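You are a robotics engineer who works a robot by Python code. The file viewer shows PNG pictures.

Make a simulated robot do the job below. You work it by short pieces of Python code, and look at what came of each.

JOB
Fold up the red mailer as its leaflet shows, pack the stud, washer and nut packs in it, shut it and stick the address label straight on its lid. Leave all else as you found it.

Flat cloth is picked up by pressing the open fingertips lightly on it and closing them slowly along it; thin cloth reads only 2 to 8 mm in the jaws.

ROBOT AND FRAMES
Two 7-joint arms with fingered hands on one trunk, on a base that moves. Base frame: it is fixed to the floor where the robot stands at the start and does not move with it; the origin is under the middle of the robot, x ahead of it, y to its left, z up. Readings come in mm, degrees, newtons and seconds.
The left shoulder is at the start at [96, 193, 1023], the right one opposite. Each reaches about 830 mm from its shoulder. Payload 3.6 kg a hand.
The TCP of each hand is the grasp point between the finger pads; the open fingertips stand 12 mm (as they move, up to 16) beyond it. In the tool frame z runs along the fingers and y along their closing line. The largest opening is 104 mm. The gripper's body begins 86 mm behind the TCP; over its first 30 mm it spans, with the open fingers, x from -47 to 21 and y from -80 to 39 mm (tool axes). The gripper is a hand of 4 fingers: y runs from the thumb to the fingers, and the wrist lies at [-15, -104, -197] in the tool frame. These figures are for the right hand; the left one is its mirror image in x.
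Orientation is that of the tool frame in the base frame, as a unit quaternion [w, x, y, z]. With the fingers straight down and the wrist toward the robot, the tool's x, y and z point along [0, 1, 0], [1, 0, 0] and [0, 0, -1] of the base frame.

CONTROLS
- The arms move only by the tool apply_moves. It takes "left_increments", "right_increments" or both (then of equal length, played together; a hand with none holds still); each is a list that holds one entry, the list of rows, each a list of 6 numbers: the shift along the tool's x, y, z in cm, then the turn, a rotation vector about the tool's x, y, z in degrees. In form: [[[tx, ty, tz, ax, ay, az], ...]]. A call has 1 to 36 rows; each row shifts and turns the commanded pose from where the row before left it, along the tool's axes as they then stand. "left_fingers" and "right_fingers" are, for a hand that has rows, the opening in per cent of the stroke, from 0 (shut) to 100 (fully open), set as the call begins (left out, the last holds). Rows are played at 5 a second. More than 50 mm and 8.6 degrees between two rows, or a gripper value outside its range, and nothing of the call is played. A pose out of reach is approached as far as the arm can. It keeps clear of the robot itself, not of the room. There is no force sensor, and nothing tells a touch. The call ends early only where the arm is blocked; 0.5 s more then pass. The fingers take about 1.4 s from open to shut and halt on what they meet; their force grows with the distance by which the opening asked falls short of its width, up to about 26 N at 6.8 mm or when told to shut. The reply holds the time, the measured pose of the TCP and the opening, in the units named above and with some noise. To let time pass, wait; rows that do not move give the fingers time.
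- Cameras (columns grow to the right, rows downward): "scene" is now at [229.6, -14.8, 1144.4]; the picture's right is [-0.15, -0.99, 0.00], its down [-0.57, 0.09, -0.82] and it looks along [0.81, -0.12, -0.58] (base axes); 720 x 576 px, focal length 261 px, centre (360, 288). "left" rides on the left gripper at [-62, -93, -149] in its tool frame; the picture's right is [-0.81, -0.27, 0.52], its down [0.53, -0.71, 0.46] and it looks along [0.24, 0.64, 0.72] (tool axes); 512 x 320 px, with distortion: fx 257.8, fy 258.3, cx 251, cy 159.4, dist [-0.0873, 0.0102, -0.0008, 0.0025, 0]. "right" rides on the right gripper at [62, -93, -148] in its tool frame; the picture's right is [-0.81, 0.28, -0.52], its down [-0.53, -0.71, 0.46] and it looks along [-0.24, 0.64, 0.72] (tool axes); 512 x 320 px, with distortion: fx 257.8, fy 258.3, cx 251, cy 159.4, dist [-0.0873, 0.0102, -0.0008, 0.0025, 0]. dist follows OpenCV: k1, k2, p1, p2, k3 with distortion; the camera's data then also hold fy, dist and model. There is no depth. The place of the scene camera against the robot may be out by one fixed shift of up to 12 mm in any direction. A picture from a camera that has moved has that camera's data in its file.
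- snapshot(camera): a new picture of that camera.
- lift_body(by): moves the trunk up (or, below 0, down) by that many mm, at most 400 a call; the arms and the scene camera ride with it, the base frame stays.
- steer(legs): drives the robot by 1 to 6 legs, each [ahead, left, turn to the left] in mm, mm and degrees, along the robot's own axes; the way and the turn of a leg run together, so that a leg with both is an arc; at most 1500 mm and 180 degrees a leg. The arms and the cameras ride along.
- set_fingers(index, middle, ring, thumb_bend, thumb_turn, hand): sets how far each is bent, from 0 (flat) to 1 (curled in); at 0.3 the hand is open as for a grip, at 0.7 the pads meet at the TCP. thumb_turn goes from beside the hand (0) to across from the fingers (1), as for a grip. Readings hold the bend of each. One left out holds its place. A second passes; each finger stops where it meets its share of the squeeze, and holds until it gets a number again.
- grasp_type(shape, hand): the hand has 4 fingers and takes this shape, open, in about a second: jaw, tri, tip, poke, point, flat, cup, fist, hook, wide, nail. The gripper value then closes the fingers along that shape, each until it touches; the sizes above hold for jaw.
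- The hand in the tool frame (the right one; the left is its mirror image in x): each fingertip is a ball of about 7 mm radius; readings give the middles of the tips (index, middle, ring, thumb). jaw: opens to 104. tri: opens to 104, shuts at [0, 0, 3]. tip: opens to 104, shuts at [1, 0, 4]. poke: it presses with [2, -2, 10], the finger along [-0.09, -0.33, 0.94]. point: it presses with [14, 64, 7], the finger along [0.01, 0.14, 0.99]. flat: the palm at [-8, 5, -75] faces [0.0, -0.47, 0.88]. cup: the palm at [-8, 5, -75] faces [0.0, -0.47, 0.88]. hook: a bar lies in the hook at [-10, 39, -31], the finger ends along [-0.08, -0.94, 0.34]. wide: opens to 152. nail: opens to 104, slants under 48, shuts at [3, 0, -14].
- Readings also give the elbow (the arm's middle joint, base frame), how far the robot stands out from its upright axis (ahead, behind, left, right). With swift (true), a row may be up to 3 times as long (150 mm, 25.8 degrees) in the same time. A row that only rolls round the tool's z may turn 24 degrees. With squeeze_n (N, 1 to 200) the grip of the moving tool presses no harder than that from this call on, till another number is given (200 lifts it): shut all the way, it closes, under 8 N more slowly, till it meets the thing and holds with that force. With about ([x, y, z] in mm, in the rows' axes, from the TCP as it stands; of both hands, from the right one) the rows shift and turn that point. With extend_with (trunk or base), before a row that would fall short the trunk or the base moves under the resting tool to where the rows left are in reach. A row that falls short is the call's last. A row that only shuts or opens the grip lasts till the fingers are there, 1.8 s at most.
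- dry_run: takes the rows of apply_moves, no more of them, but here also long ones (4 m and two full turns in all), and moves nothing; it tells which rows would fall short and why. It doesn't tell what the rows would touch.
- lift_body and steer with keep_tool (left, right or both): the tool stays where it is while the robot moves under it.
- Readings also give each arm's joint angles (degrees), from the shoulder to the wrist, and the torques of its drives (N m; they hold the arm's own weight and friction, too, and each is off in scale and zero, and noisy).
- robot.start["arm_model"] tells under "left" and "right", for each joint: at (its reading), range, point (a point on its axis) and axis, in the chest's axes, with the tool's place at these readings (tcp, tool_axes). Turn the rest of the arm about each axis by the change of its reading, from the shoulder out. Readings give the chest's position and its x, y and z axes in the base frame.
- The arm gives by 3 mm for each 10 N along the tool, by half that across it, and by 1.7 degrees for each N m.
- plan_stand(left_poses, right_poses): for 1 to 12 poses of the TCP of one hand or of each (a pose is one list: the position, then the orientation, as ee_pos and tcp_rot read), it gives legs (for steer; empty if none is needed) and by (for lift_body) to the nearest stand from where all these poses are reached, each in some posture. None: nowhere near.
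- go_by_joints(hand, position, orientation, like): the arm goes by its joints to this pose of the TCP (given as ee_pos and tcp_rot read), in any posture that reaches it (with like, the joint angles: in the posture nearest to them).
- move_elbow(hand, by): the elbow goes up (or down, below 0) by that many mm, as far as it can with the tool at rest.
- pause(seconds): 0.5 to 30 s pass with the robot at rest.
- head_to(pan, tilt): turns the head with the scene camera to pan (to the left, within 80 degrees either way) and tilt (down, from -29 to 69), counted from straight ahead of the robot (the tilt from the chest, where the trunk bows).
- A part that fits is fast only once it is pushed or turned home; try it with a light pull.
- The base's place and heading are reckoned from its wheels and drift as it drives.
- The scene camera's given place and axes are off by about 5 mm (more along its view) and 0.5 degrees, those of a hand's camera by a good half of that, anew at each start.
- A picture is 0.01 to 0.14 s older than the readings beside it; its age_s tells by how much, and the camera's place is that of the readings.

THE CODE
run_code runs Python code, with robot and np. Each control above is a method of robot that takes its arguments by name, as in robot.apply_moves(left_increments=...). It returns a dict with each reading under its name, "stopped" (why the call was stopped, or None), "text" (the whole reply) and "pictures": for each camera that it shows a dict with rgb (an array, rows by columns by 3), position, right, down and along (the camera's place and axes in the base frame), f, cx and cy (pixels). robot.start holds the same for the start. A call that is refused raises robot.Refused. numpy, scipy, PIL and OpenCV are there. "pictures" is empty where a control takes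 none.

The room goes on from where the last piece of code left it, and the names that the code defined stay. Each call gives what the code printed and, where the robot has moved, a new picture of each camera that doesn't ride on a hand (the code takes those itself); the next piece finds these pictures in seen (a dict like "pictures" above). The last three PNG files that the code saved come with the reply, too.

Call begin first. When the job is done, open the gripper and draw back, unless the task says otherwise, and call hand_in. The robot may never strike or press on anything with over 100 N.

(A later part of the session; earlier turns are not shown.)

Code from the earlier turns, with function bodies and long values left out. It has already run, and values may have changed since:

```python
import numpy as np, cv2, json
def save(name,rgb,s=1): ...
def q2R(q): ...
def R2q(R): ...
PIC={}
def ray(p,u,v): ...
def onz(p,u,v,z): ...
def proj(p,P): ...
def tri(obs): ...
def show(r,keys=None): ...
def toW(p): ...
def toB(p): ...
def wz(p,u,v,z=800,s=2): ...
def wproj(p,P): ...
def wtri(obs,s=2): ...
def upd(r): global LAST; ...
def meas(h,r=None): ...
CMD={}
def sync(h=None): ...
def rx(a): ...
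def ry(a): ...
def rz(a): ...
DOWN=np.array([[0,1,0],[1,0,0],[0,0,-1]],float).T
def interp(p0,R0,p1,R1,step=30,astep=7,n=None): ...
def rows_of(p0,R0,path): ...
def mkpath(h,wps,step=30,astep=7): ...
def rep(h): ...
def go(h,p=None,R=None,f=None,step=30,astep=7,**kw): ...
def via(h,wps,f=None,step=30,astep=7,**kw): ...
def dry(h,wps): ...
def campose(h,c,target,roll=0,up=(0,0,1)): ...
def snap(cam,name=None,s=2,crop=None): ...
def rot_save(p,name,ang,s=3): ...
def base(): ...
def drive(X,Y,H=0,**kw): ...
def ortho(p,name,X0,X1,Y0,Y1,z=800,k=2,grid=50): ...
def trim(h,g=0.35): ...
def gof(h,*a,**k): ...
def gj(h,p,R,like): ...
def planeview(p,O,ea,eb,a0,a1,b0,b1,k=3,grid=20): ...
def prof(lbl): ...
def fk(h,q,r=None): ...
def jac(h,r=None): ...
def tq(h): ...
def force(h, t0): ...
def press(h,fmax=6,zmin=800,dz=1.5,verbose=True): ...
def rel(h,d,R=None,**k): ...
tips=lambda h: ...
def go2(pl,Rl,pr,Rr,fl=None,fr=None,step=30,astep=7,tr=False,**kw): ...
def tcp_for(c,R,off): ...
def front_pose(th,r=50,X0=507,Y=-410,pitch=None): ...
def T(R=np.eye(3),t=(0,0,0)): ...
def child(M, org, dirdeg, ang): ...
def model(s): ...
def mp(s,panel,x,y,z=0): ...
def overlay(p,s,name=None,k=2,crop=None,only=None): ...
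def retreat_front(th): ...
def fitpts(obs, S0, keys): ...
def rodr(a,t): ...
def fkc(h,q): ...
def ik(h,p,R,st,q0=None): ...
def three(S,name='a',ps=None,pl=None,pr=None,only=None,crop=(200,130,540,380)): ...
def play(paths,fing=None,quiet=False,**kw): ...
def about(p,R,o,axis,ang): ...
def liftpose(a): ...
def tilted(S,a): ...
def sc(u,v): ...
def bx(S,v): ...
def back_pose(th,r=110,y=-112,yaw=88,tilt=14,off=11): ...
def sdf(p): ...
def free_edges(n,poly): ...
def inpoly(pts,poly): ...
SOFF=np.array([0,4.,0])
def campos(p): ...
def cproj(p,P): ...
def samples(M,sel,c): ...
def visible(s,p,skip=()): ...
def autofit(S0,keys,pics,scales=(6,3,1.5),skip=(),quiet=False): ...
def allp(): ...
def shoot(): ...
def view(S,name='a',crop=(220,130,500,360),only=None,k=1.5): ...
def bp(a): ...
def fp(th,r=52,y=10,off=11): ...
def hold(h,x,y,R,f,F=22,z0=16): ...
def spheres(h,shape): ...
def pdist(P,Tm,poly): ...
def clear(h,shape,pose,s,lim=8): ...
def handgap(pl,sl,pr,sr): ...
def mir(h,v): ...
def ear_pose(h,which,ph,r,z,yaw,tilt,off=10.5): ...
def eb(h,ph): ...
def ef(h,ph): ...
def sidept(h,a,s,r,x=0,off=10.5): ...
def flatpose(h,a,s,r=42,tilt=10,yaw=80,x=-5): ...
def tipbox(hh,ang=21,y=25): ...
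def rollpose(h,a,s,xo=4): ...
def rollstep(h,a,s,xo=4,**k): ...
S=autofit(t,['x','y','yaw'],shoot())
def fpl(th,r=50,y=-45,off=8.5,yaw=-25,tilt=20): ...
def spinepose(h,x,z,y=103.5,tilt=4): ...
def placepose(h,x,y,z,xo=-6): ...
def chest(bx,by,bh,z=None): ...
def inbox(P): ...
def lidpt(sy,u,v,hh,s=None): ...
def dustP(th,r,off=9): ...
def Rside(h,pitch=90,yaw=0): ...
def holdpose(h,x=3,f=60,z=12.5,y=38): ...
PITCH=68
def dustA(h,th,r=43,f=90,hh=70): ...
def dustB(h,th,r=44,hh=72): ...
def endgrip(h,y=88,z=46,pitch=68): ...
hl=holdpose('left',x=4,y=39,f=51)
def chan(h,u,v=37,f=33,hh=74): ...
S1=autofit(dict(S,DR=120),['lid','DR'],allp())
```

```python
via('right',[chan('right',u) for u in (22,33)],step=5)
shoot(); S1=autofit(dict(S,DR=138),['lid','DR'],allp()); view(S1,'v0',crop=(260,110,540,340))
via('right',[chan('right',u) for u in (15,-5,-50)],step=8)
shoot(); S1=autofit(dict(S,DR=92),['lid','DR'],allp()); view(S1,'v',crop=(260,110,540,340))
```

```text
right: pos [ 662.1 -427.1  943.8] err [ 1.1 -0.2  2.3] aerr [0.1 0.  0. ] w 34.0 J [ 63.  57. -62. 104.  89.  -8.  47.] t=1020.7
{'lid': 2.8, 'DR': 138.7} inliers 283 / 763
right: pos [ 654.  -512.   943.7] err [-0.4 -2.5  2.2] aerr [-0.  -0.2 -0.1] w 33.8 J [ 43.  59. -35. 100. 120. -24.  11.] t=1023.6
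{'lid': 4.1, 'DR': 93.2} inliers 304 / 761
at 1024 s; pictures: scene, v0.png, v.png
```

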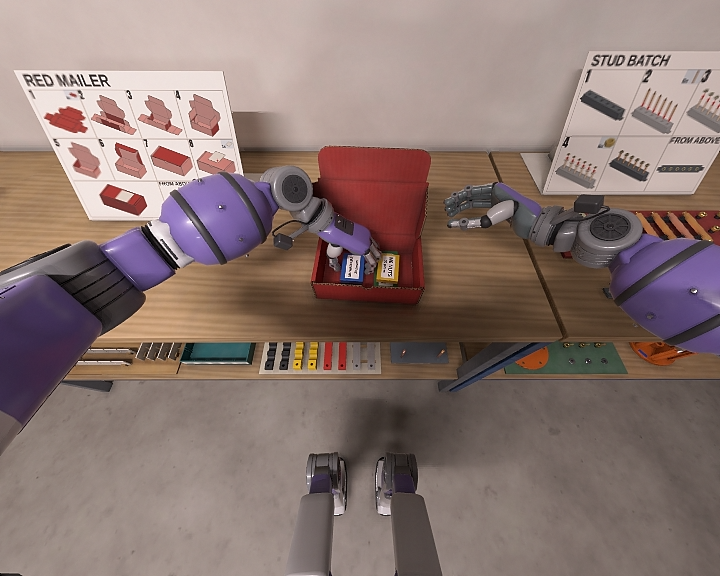

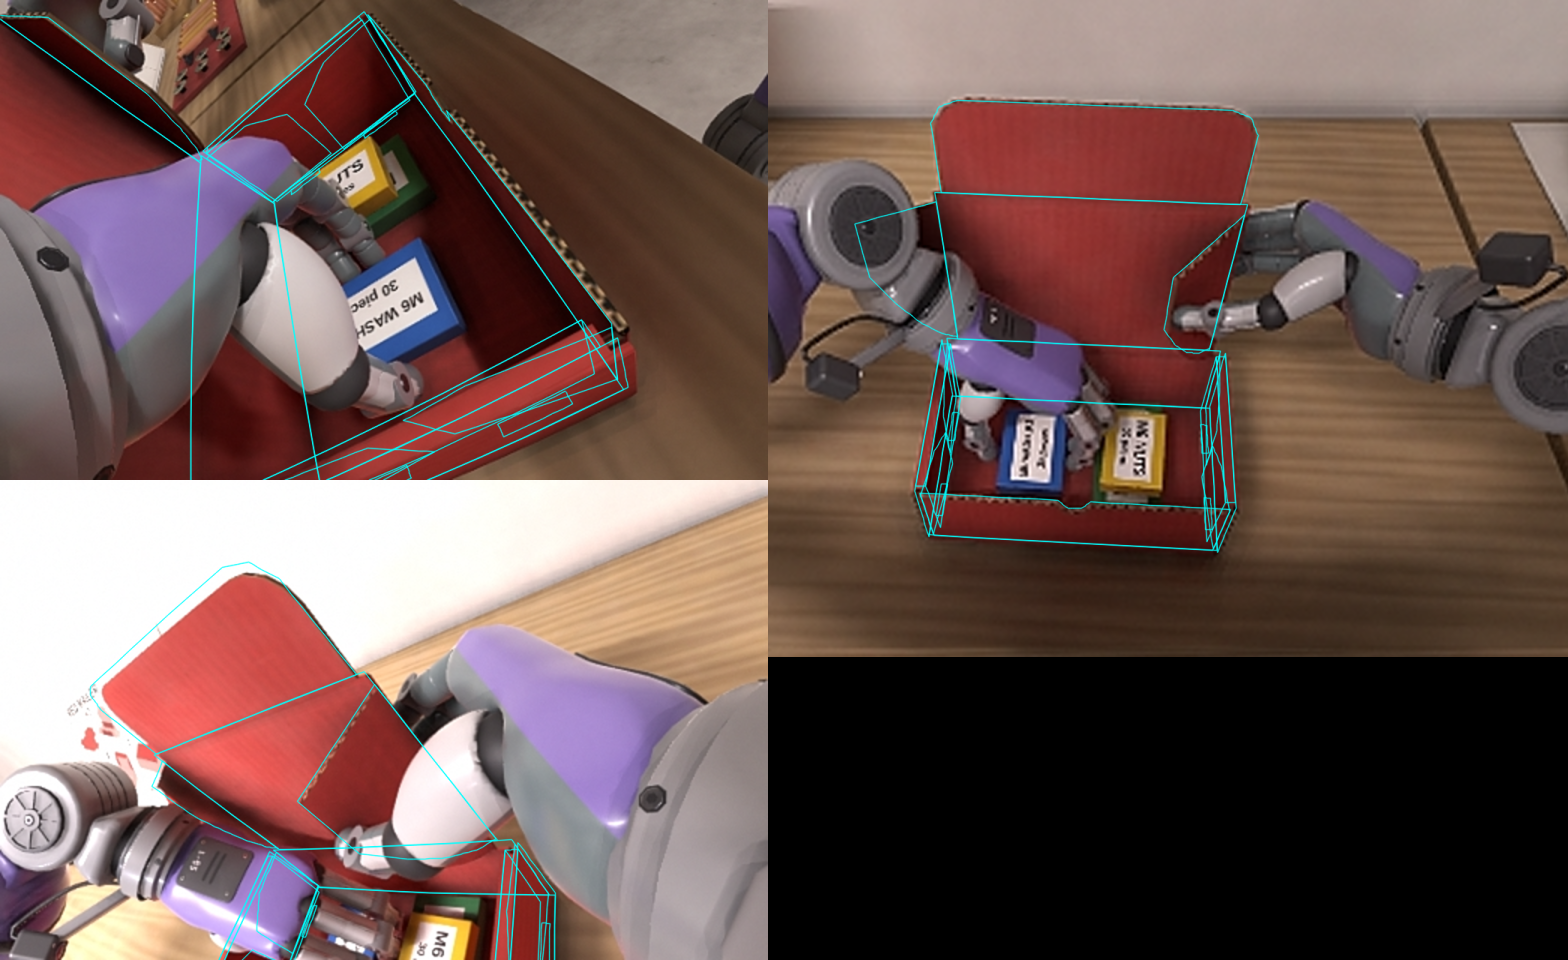

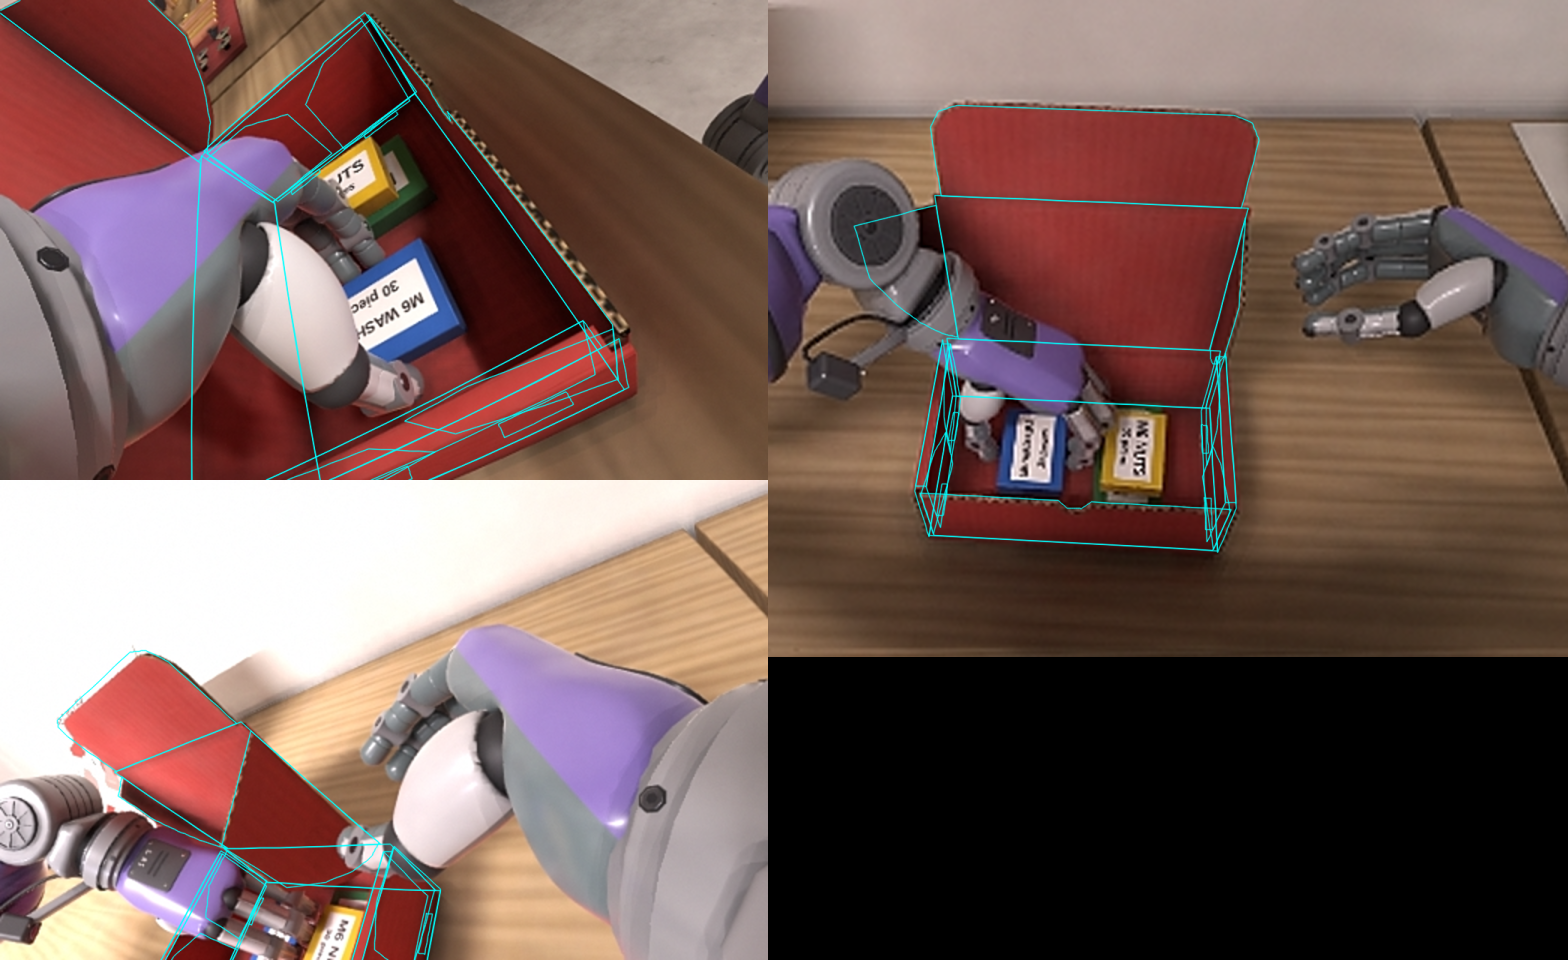

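```python
S.update(lid=4,DR=92)
C,Rr,N=spheres('right',51); print(sorted(set(N)))
print([(n,np.round(c).tolist(),r) for c,r,n in zip(C,Rr,N) if n in('wrist','cam')])
for yaw in (90,80,72):
    for x in (-20,-30,-38):
        po=(bx(S,[x,-37,12.5]),rz(S['yaw']+yaw)@DOWN)
        print(yaw,x,clear('right',54,po,S,12),[inbox(po[0]+po[1]@np.array(t)).round().tolist()[:2] for t in ([6,35,4],[-28,35,0],[0,-36,3])])
ps=dict(PIC['ps']); ps['position']=ps['position']+toB(SOFF)
im=ortho(ps,'o1',530,700,-480,-240,z=820,k=4,grid=20)
```

```text
['cam', 'i1', 'i2', 'i3', 'm1', 'm2', 'm3', 'palm', 'r1', 'r2', 'r3', 't1', 't2', 't3', 'wrist']
[('wrist', [-15.0, -65.0, -142.0], np.float64(34.0)), ('wrist', [-15.0, -78.0, -160.0], np.float64(39.33333333333333)), ('wrist', [-15.0, -91.0, -179.0], np.float64(44.666666666666664)), ('wrist', [-15.0, -104.0, -197.0], np.float64(50.0)), ('cam', [65.0, -101.0, -157.0], np.float64(24.0)), ('cam', [47.0, -94.0, -160.0], np.float64(20.0)), ('cam', [28.0, -87.0, -162.0], np.float64(16.0)), ('cam', [10.0, -80.0, -165.0], np.float64(12.0))]
90 -20 {'floor': 'm3:1', 'FR': 't2:6', 'DR': 'wrist:-16', 'R1': 't1:8', 'R2': 't2:4', 'table': 'm3:4'} [[-26.0, -2.0], [8.0, -2.0], [-20.0, -73.0]]
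90 -30 {'floor': 'm3:1', 'FR': 't2:7', 'DR': 'wrist:-6', 'R1': 't1:8', 'R2': 't2:4', 'table': 'm3:4'} [[-36.0, -2.0], [-2.0, -2.0], [-30.0, -73.0]]
90 -38 {'floor': 'm3:1', 'FR': 't2:8', 'DR': 'wrist:0', 'R1': 't1:8', 'R2': 't2:4', 'table': 'm3:4'} [[-44.0, -2.0], [-10.0, -2.0], [-38.0, -73.0]]
80 -20 {'floor': 'm3:1', 'FR': 't2:7', 'DR': 'wrist:-4', 'R1': 't1:9', 'R2': 't2:4', 'table': 'm3:4'} [[-20.0, -1.0], [14.0, -7.0], [-26.0, -72.0]]
80 -30 {'floor': 'm3:1', 'FR': 't2:8', 'DR': 'wrist:5', 'R1': 't1:9', 'R2': 't2:4', 'table': 'm3:4'} [[-30.0, -1.0], [4.0, -7.0], [-36.0, -72.0]]
80 -38 {'floor': 'm3:1', 'F': 't1:12', 'FR': 't2:9', 'R1': 't1:9', 'R2': 't2:4', 'table': 'm3:4'} [[-38.0, -1.0], [-4.0, -7.0], [-44.0, -72.0]]
72 -20 {'floor': 'm3:1', 'FR': 't2:10', 'DR': 'wrist:5', 'R1': 't1:11', 'R2': 't2:6', 'table': 'm3:4'} [[-15.0, -2.0], [17.0, -12.0], [-31.0, -71.0]]
72 -30 {'floor': 'm3:1', 'FR': 't2:11', 'R1': 't1:11', 'R2': 't2:6', 'table': 'm3:4'} [[-25.0, -2.0], [7.0, -12.0], [-41.0, -71.0]]
72 -38 {'floor': 'm3:1', 'F': 't1:6', 'FR': 't2:11', 'R1': 't1:11', 'R2': 't2:6', 'table': 'm3:4'} [[-33.0, -2.0], [-1.0, -12.0], [-49.0, -71.0]]
at 1024 s; pictures: o1.png
```

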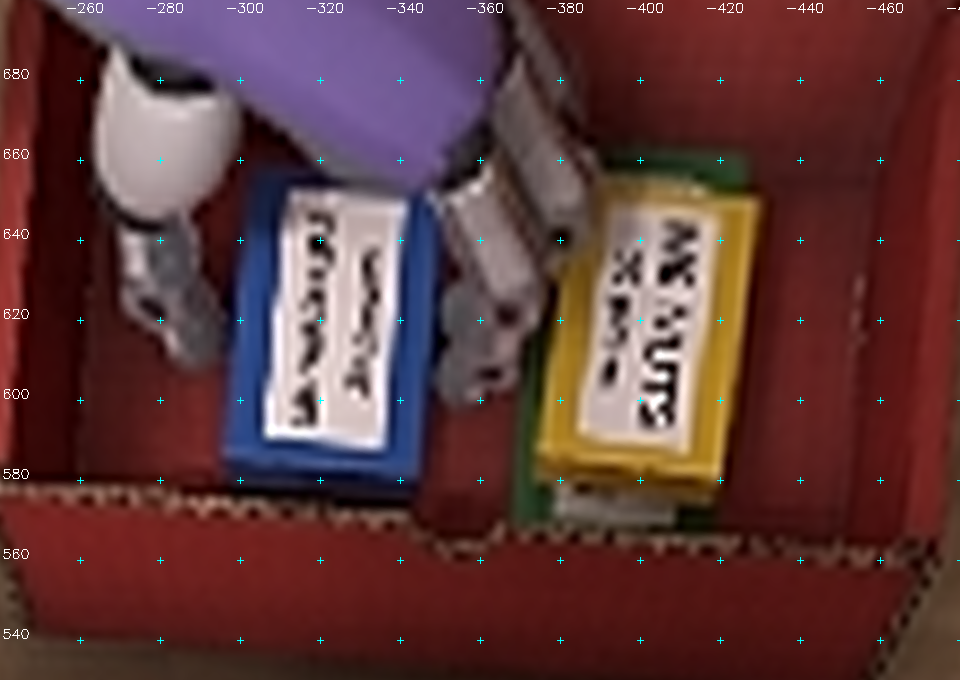

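```python
rel('left',[0,0,14],step=5,quiet=True); rel('left',[0,1,20],step=8,quiet=True); rel('left',[-10,5,75],quiet=True)
go('left',np.array([570,-130,945.]),rz(-88)@DOWN); trim('left')
Rh=rz(S['yaw']+84)@DOWN; hr=(bx(S,[-38,-38,12.5]),Rh)
wps=[(np.array([590,-570,950.]),rz(S['yaw'])@rx(35)@rz(50)@DOWN),(bx(S,[-55,-150,125]),Rh),(bx(S,[-48,-38,110]),Rh),(hr[0]+[0,0,75],Rh),(hr[0]+[0,0,24],Rh)]
print([clear('right',57,q,S,5) for q in mkpath('right',wps,30,7)])
via('right',wps,f=57); trim('right')
shoot(); S1=autofit(S,['x','y','yaw','lid','DL'],allp()); view(S1,'v')
```

```text
left: pos [ 571.1 -126.5  942.7] err [ 1.1  3.5 -2.3] aerr [-0.1 -0.1 -0.1] w 52.8 J [ 76.  65. -55. 106. 105. -71. -56.] t=1028.6
[{}, {}, {}, {}, {}, {}, {}, {}, {}, {}, {}, {}, {}, {}, {}, {}, {}, {}, {}, {}, {}, {}, {'R2': 't2:2'}]
right: pos [ 571.1 -394.2  842.6] err [-0.1 -2.3  3.6] aerr [-0.   0.3  0.1] w 56.9 J [ 61.  37. -52. 105.  71. -67. -32.] t=1034.1
{'x': 613.6, 'y': -358.4, 'yaw': -3.7, 'lid': 4.3, 'DL': -0.6} inliers 388 / 867
at 1034 s; pictures: scene, v.png
```

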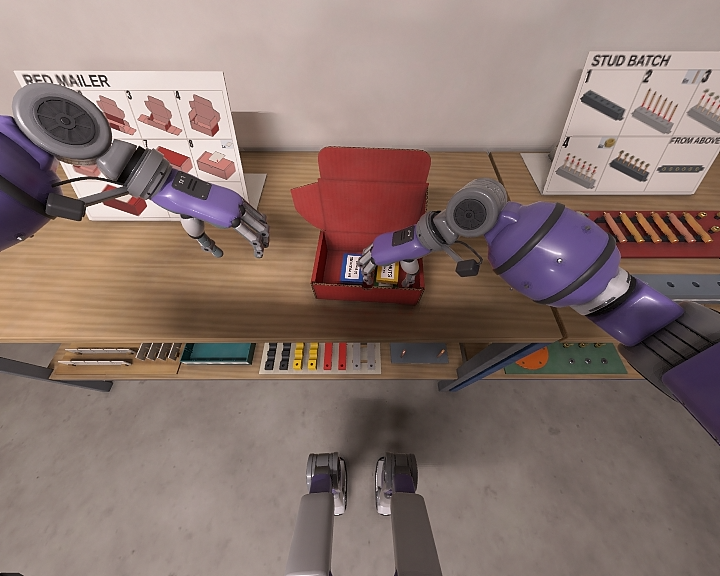

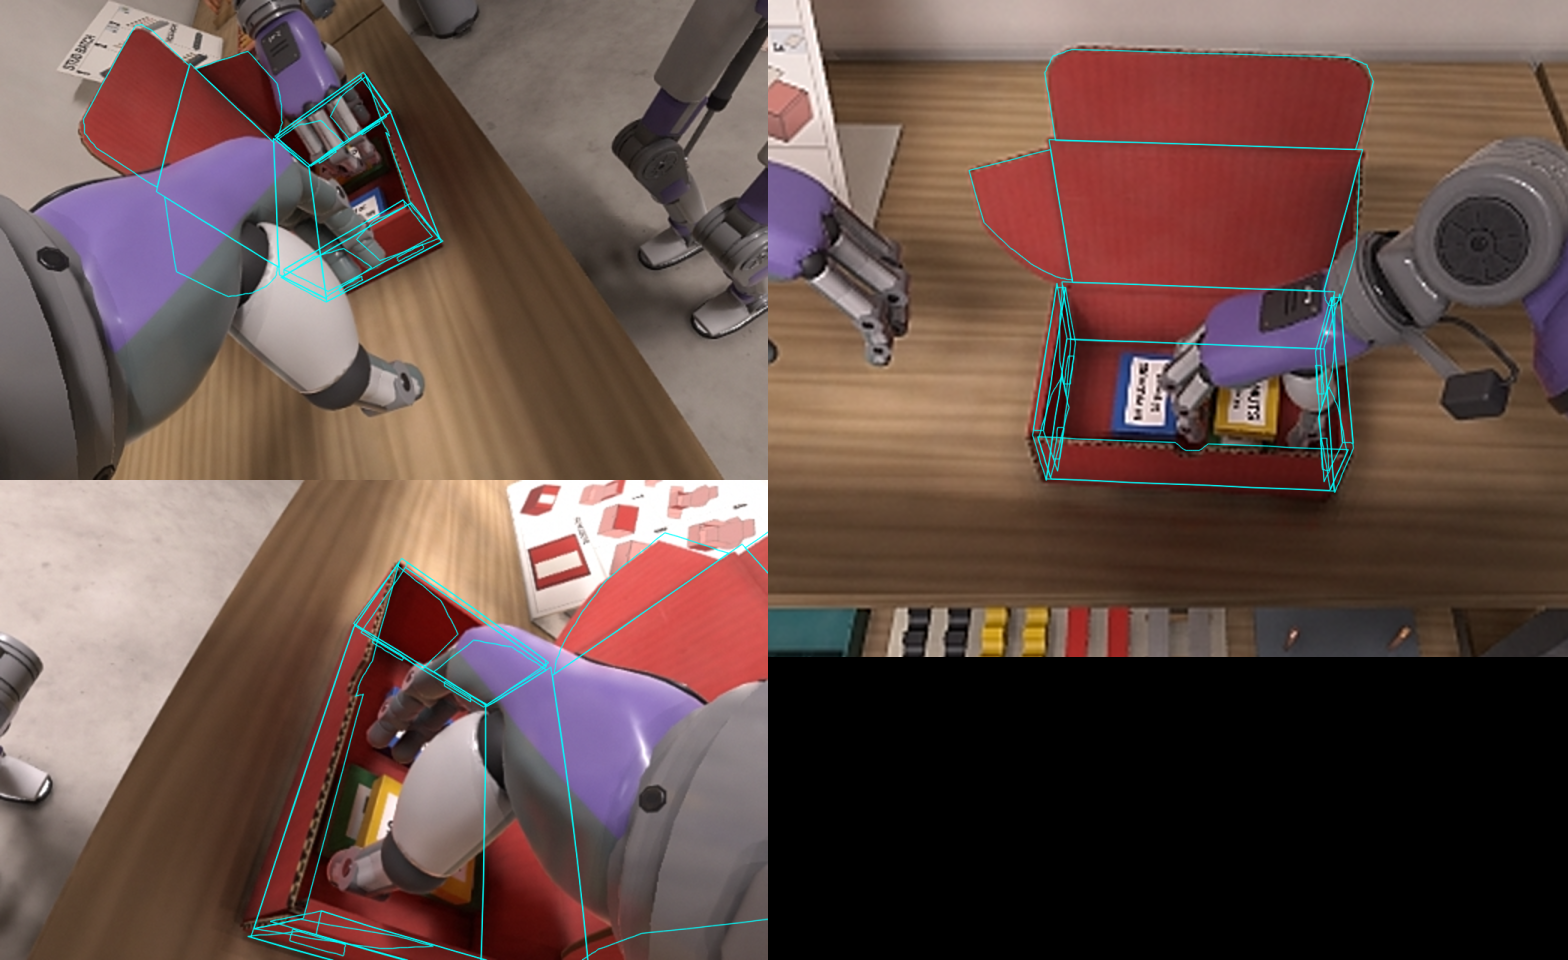

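```python
S.update(x=611.5,y=-357,yaw=-4.5,lid=4,DL=0)
go('right',hr[0]+[0,1.5,10],Rh,step=6,quiet=True)
press('right',21,801,2)
print(LAST['right_fingertips'])
go('left',CMD['left'][0],f=90,quiet=True)
A0=dustA('left',-22); pre=(A0[0]+[0,70,20],A0[1])
wps=[(np.array([605,-125,950.]),rz(S['yaw'])@rx(-35)@rz(-50)@DOWN),pre]
print([clear('left',90,q,S,10) for q in mkpath('left',wps+[A0],30,7)])
via('left',wps); trim('left'); gof('left',*A0)
shoot(); view(S,'v',crop=(190,110,470,340))
```

```text
right press [(823.0, 824.3, 0.5), (821.0, 821.6, 1.0), (819.0, 820.2, 0.2), (817.0, 818.2, 0.6), (815.0, 815.4, -0.4), (813.0, 814.9, -0.8), (811.0, 814.3, -4.3), (809.0, 814.6, -9.5), (807.0, 814.7, -12.1), (805.0, 814.9, -15.6), (803.0, 814.9, -18.7), (801.0, 815.0, -24.7)] [[6.5, 36.5, 4.0], [-10.9, 35.6, 3.9], [-27.3, 36.8, 1.0], [0.9, -37.4, 2.9]]
[[6.5, 36.5, 4.0], [-10.9, 35.6, 3.9], [-27.3, 36.8, 1.0], [0.9, -37.4, 2.9]]
[{}, {}, {}, {}, {}, {}, {}, {}, {}, {}, {}, {}, {}, {}, {}, {}, {}, {}, {}]
left: pos [ 661.9 -154.9  958. ] err [-0.6 -1.2  0.4] aerr [-0.1  0.  -0.2] w 96.1 J [ 58.  64. -50.  91. 144. -32.  -9.] t=1047.3
left: pos [ 660.6 -221.7  937. ] err [-1.9  1.9 -0.6] aerr [-0.1  0.  -0.2] w 96.1 J [ 61.  58. -57.  96. 136. -22.  -2.] t=1048.3
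at 1048 s; pictures: scene, v.png
```

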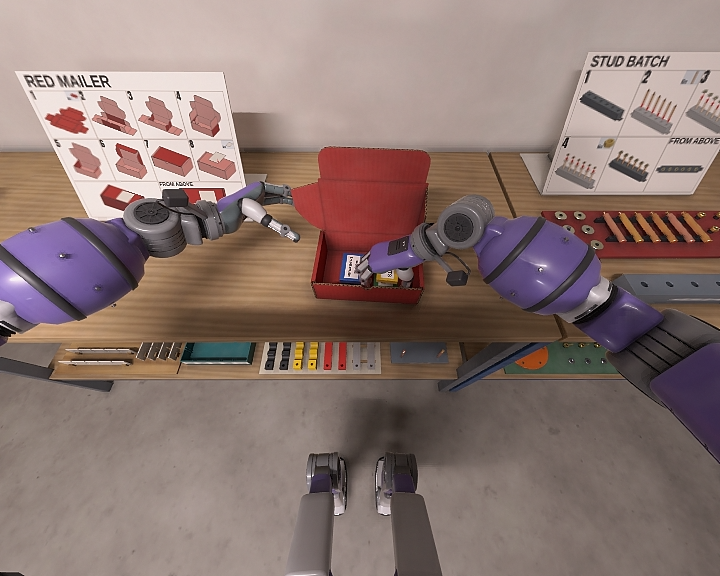

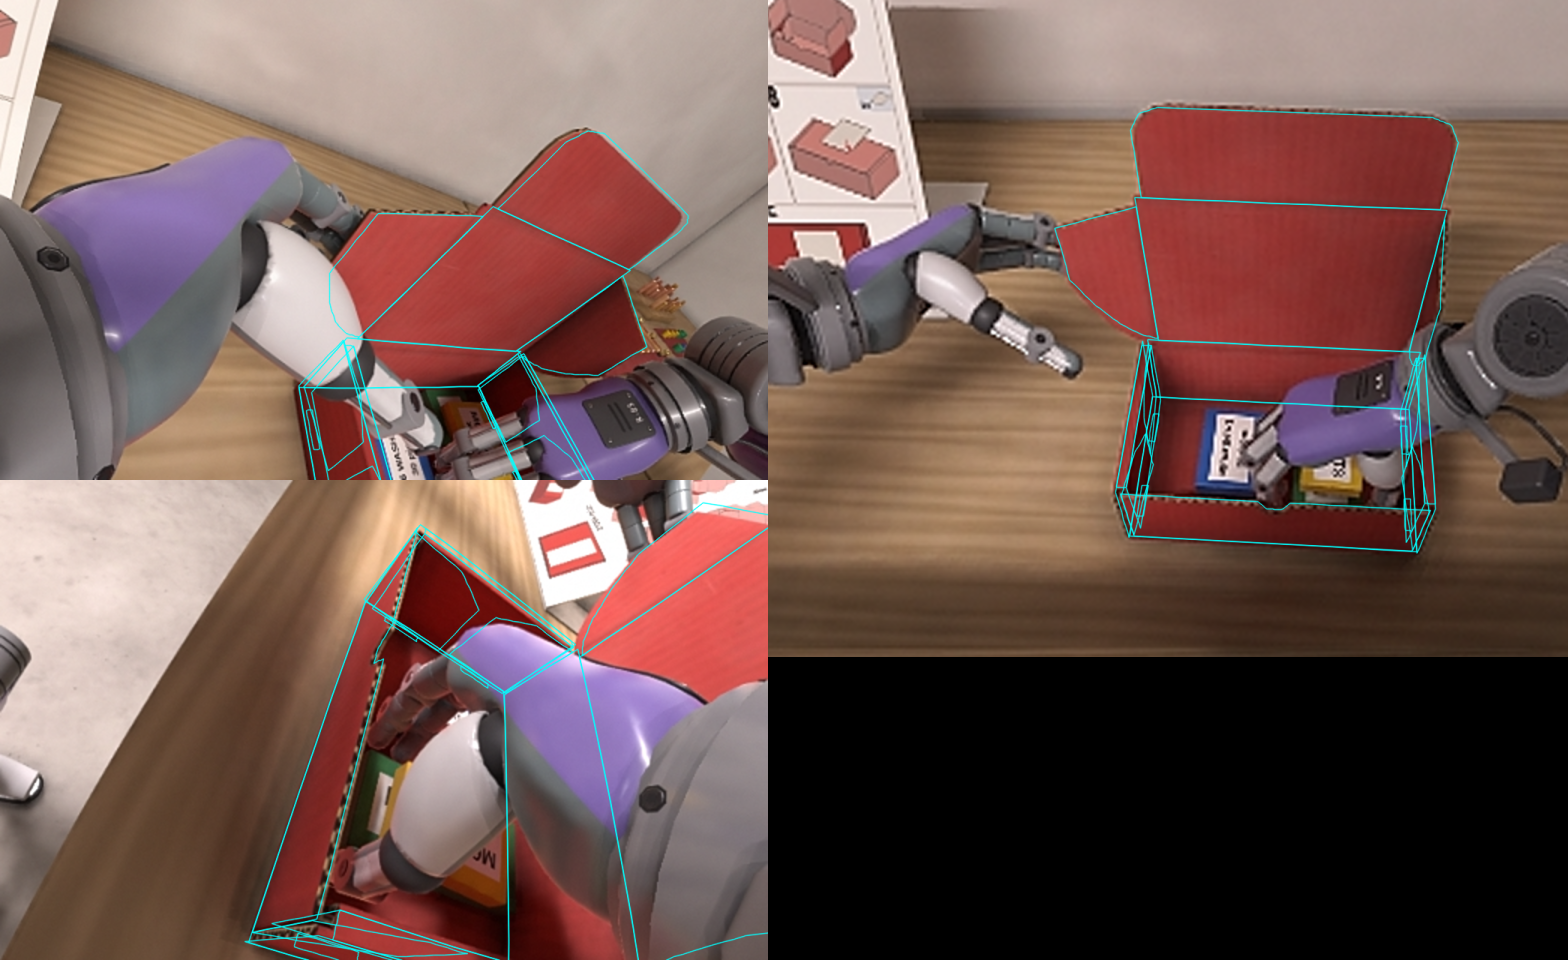

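```python
via('left',[dustA('left',t,r=41) for t in (-10,0,10,20,30,40,48)],step=6,astep=3)
shoot(); S1=autofit(dict(S,DL=35,lid=10),['lid','DL'],allp()); view(S1,'v',crop=(190,110,470,340))
```

```text
left: pos [ 613.  -220.9  935.4] err [-0.3  0.1 -1.3] aerr [-0.  -0.1  0.3] w 93.9 J [ 52.  64. -54. 106. 137. -16.  -4.] t=1051.6
{'lid': 10.4, 'DL': 34.7} inliers 358 / 818
at 1052 s; pictures: scene, v.png
```

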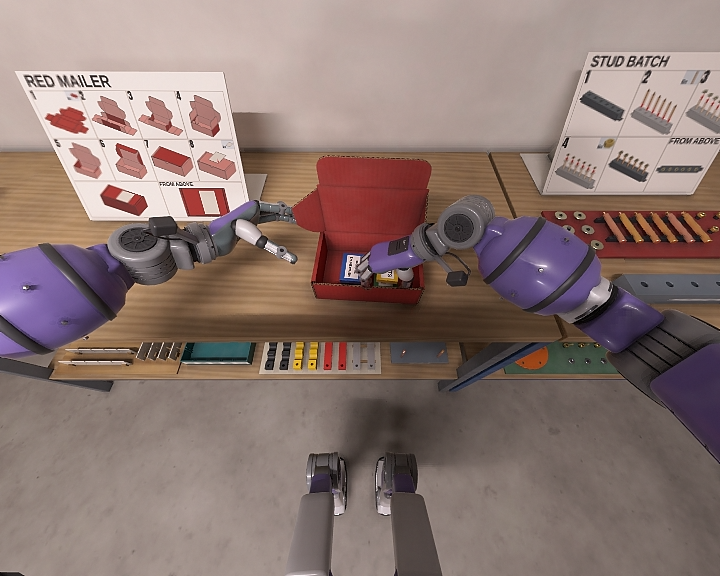

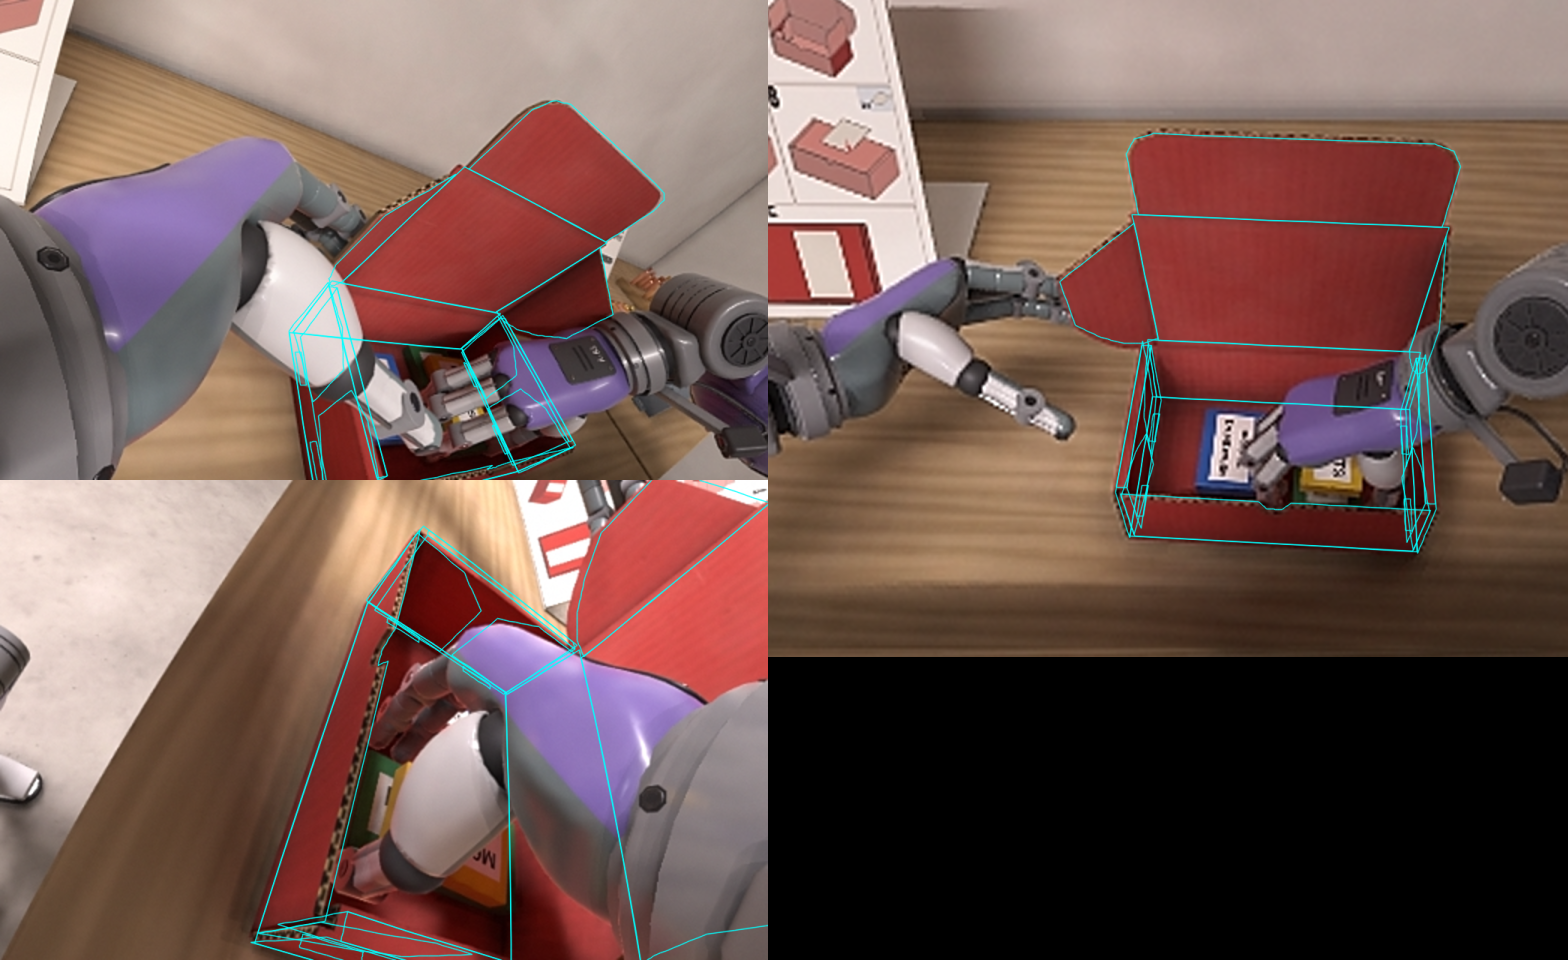

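```python
S.update(lid=10.5)
print([handgap(dustA('left',t),90,hr,57) for t in (60,97)])
via('left',[dustA('left',t,r=42) for t in (42,50,60,70,80,90,97)],step=6,astep=3)
shoot(); S1=autofit(dict(S,DL=92),['lid','DL'],allp()); view(S1,'v0',crop=(190,110,470,340))
via('left',[dustA('left',t) for t in (80,65,50)],step=10,astep=3,quiet=True)
rel('left',rz(S['yaw'])@np.array([0,30,0.]))
shoot(); S1=autofit(dict(S,DL=60,lid=7),['lid','DL'],allp()); view(S1,'v',crop=(190,110,470,340))
```

```text
[('m3', 'r1', 126), ('m3', 'r1', 101)]
left: pos [ 584.3 -249.1  929.4] err [-0.1 -0.2 -1.5] aerr [-0.1 -0.1  0.4] w 94.4 J [ 52.  65. -59. 113. 133.  -8.  -2.] t=1054.9
{'lid': 8.3, 'DL': 101.0} inliers 406 / 834
left: pos [ 603.7 -189.3  933.7] err [-1.6  0.6  0.6] aerr [-0.1 -0.1  0.1] w 95.2 J [ 44.  67. -45. 105. 143. -21. -12.] t=1057.3
{'lid': 5.4, 'DL': 65.4} inliers 362 / 836
at 1057 s; pictures: scene, v0.png, v.png
```

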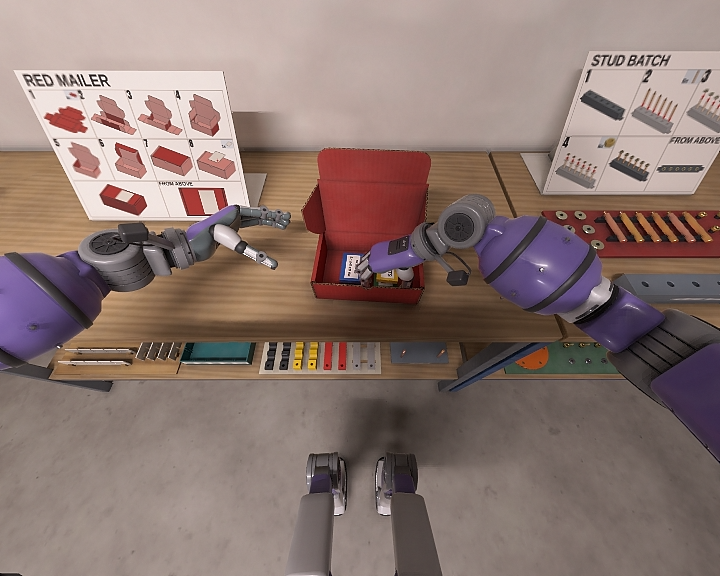

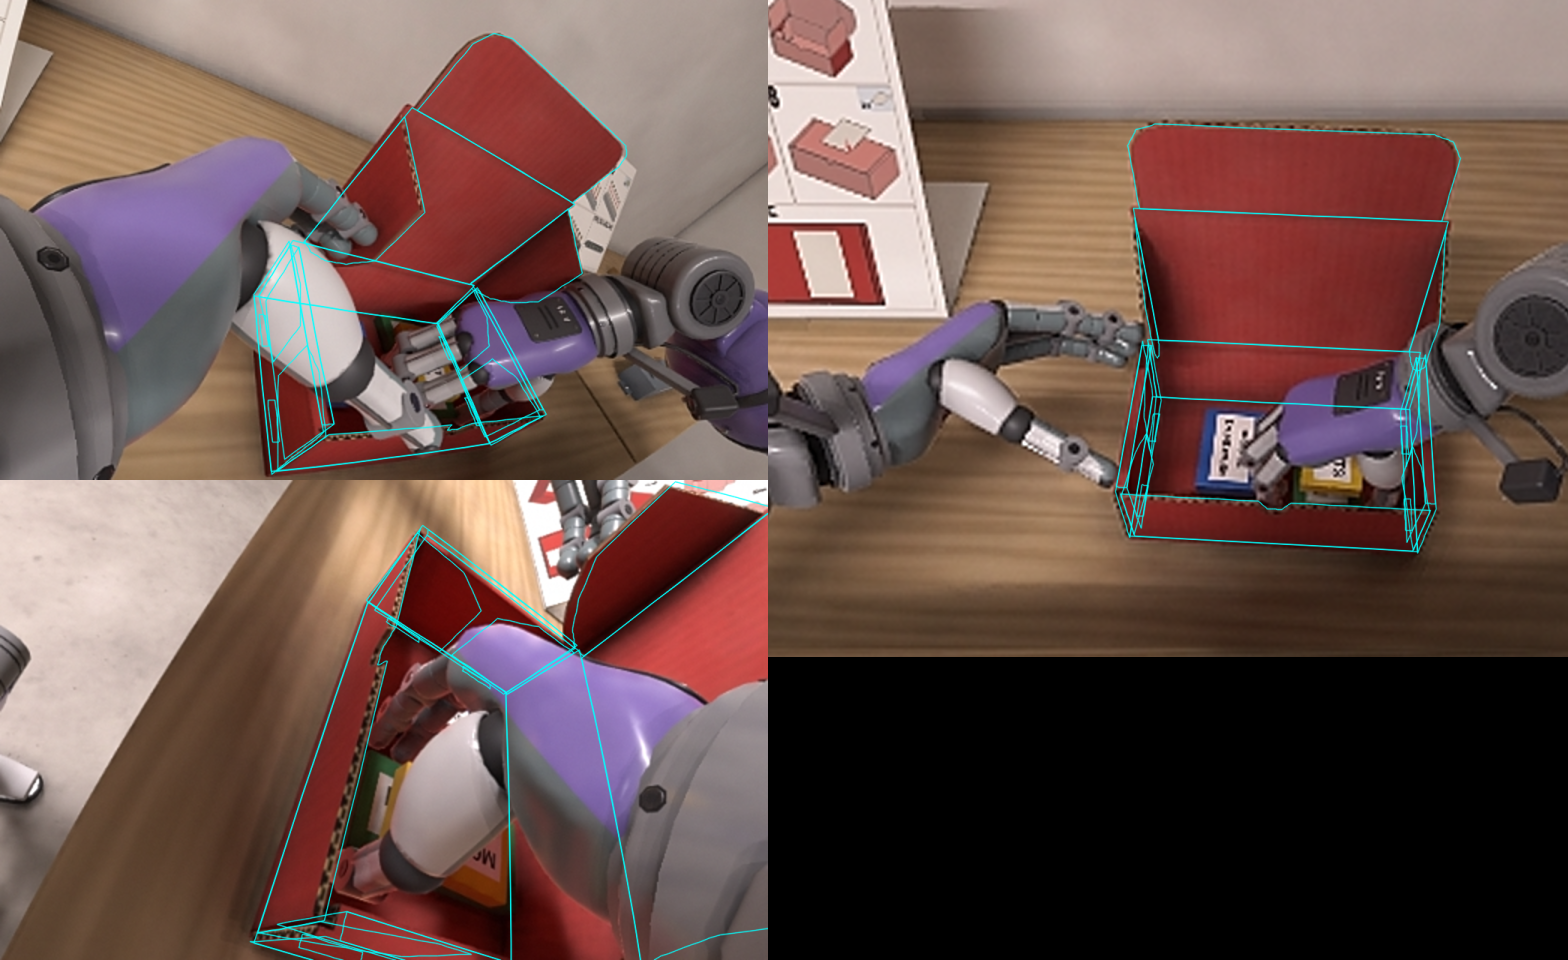

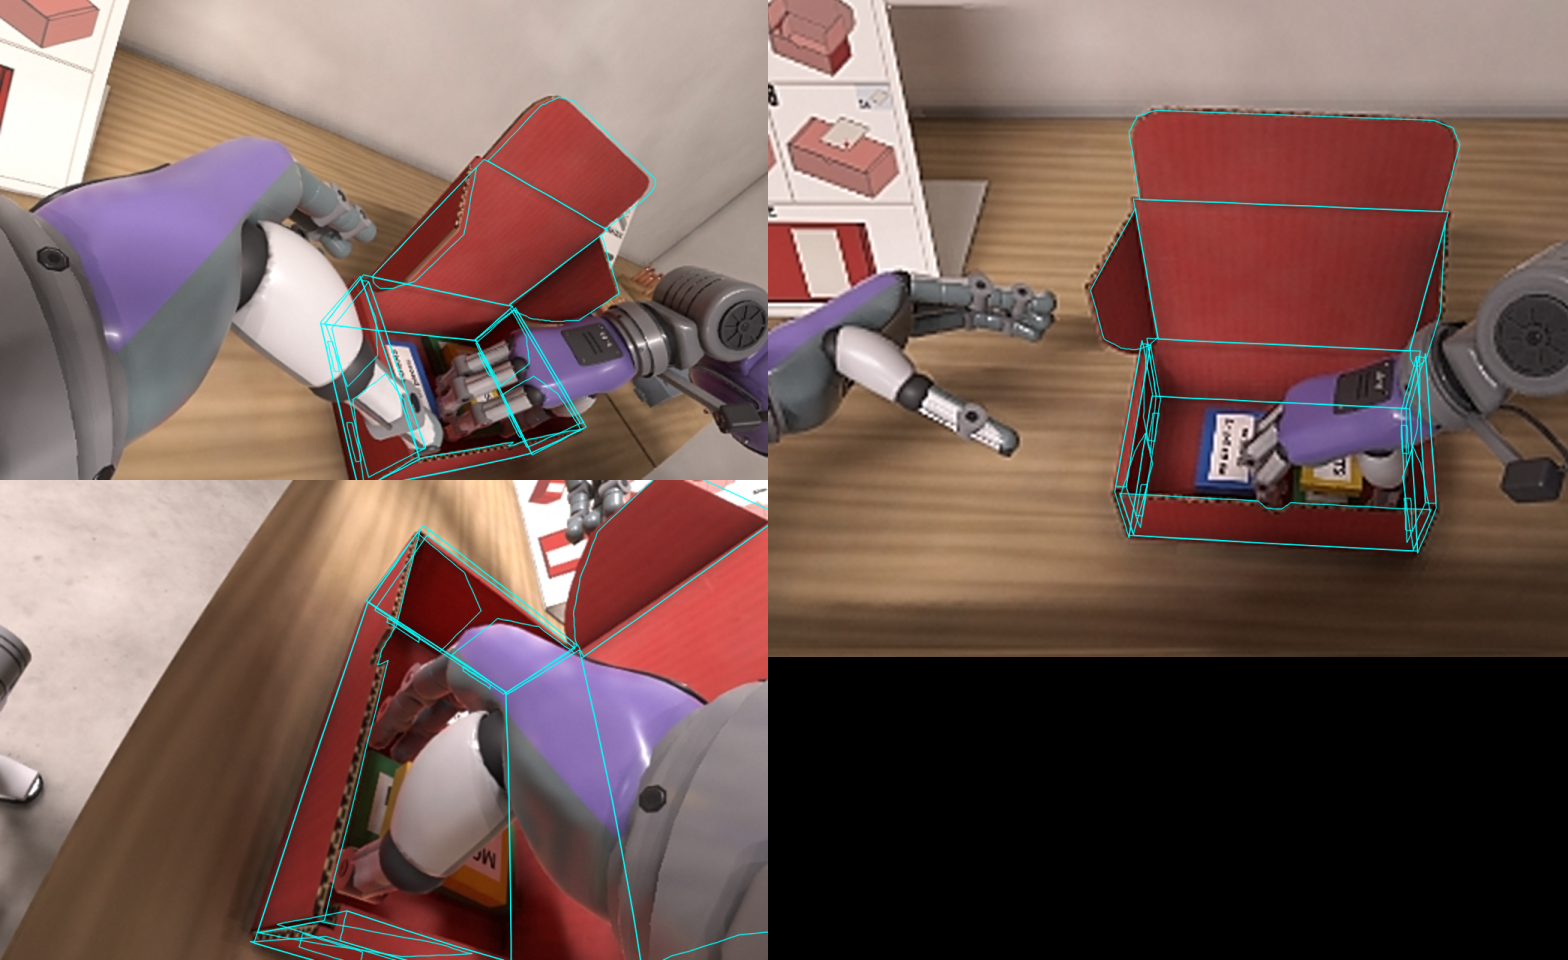

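```python
S.update(lid=5,DL=65)
print(handgap(chan('left',30),33,hr,57))
go('left',*chan('left',-62),f=33); trim('left'); gof('left',*chan('left',-45))
via('left',[chan('left',u) for u in (-30,-15,0,12,22,28)],step=5)
shoot(); S1=autofit(dict(S,DL=138,lid=3),['lid','DL'],allp()); view(S1,'v',crop=(190,110,470,340))
```

```text
('t3', 'palm', 81)
left: pos [ 678.7 -200.3  943. ] err [-0.8  0.8  0.8] aerr [-0.2 -0.  -0. ] w 42.3 J [ 60.  57. -52.  90. 135. -28.  -2.] t=1058.4
left: pos [ 677.6 -218.1  940.4] err [-0.6 -0.1 -1.8] aerr [-0.  -0.2  0.2] w 31.5 J [ 61.  56. -54.  92. 132. -25.   1.] t=1059.2
left: pos [ 672.1 -290.4  942.2] err [-0.3  0.4  0. ] aerr [-0.  -0.2  0.2] w 34.5 J [ 72.  52. -71.  97. 124. -12.  13.] t=1063.2
{'lid': 3.1, 'DL': 137.0} inliers 307 / 720
at 1063 s; pictures: scene, v.png
```

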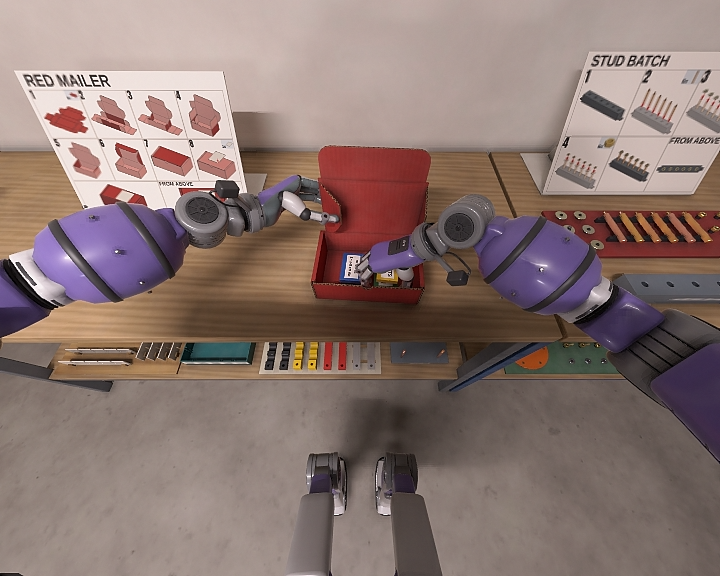

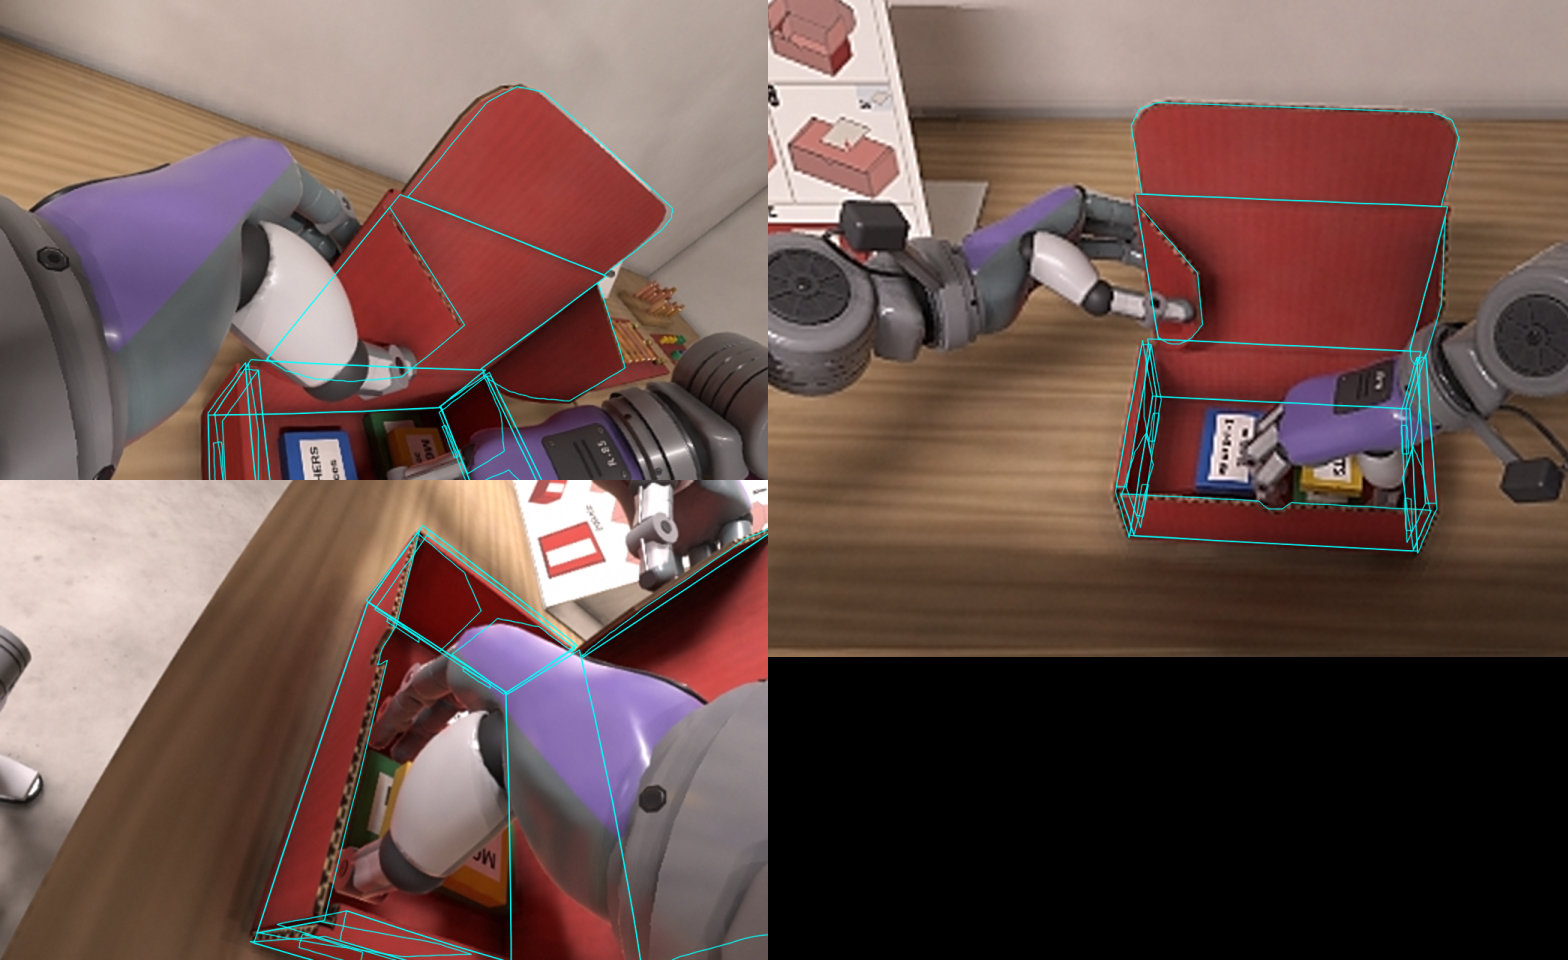

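```python
via('left',[chan('left',30.5)],step=5,quiet=True)
via('left',[chan('left',u) for u in (15,-5,-55)],step=8)
shoot(); S1=autofit(dict(S,DL=92),['lid','DL','DR'],allp()); view(S1,'v',crop=(220,110,500,340))
snap('scene','s',s=6,crop=(280,135,460,310))
```

```text
left: pos [ 680.6 -209.2  941.8] err [ 1.7 -1.2 -0.4] aerr [-0.  -0.2  0.1] w 33.8 J [ 60.  56. -52.  91. 133. -27.  -1.] t=1066.6
{'lid': 2.8, 'DL': 95.5, 'DR': 92.7} inliers 322 / 740
at 1067 s; pictures: scene, v.png, s.png
```

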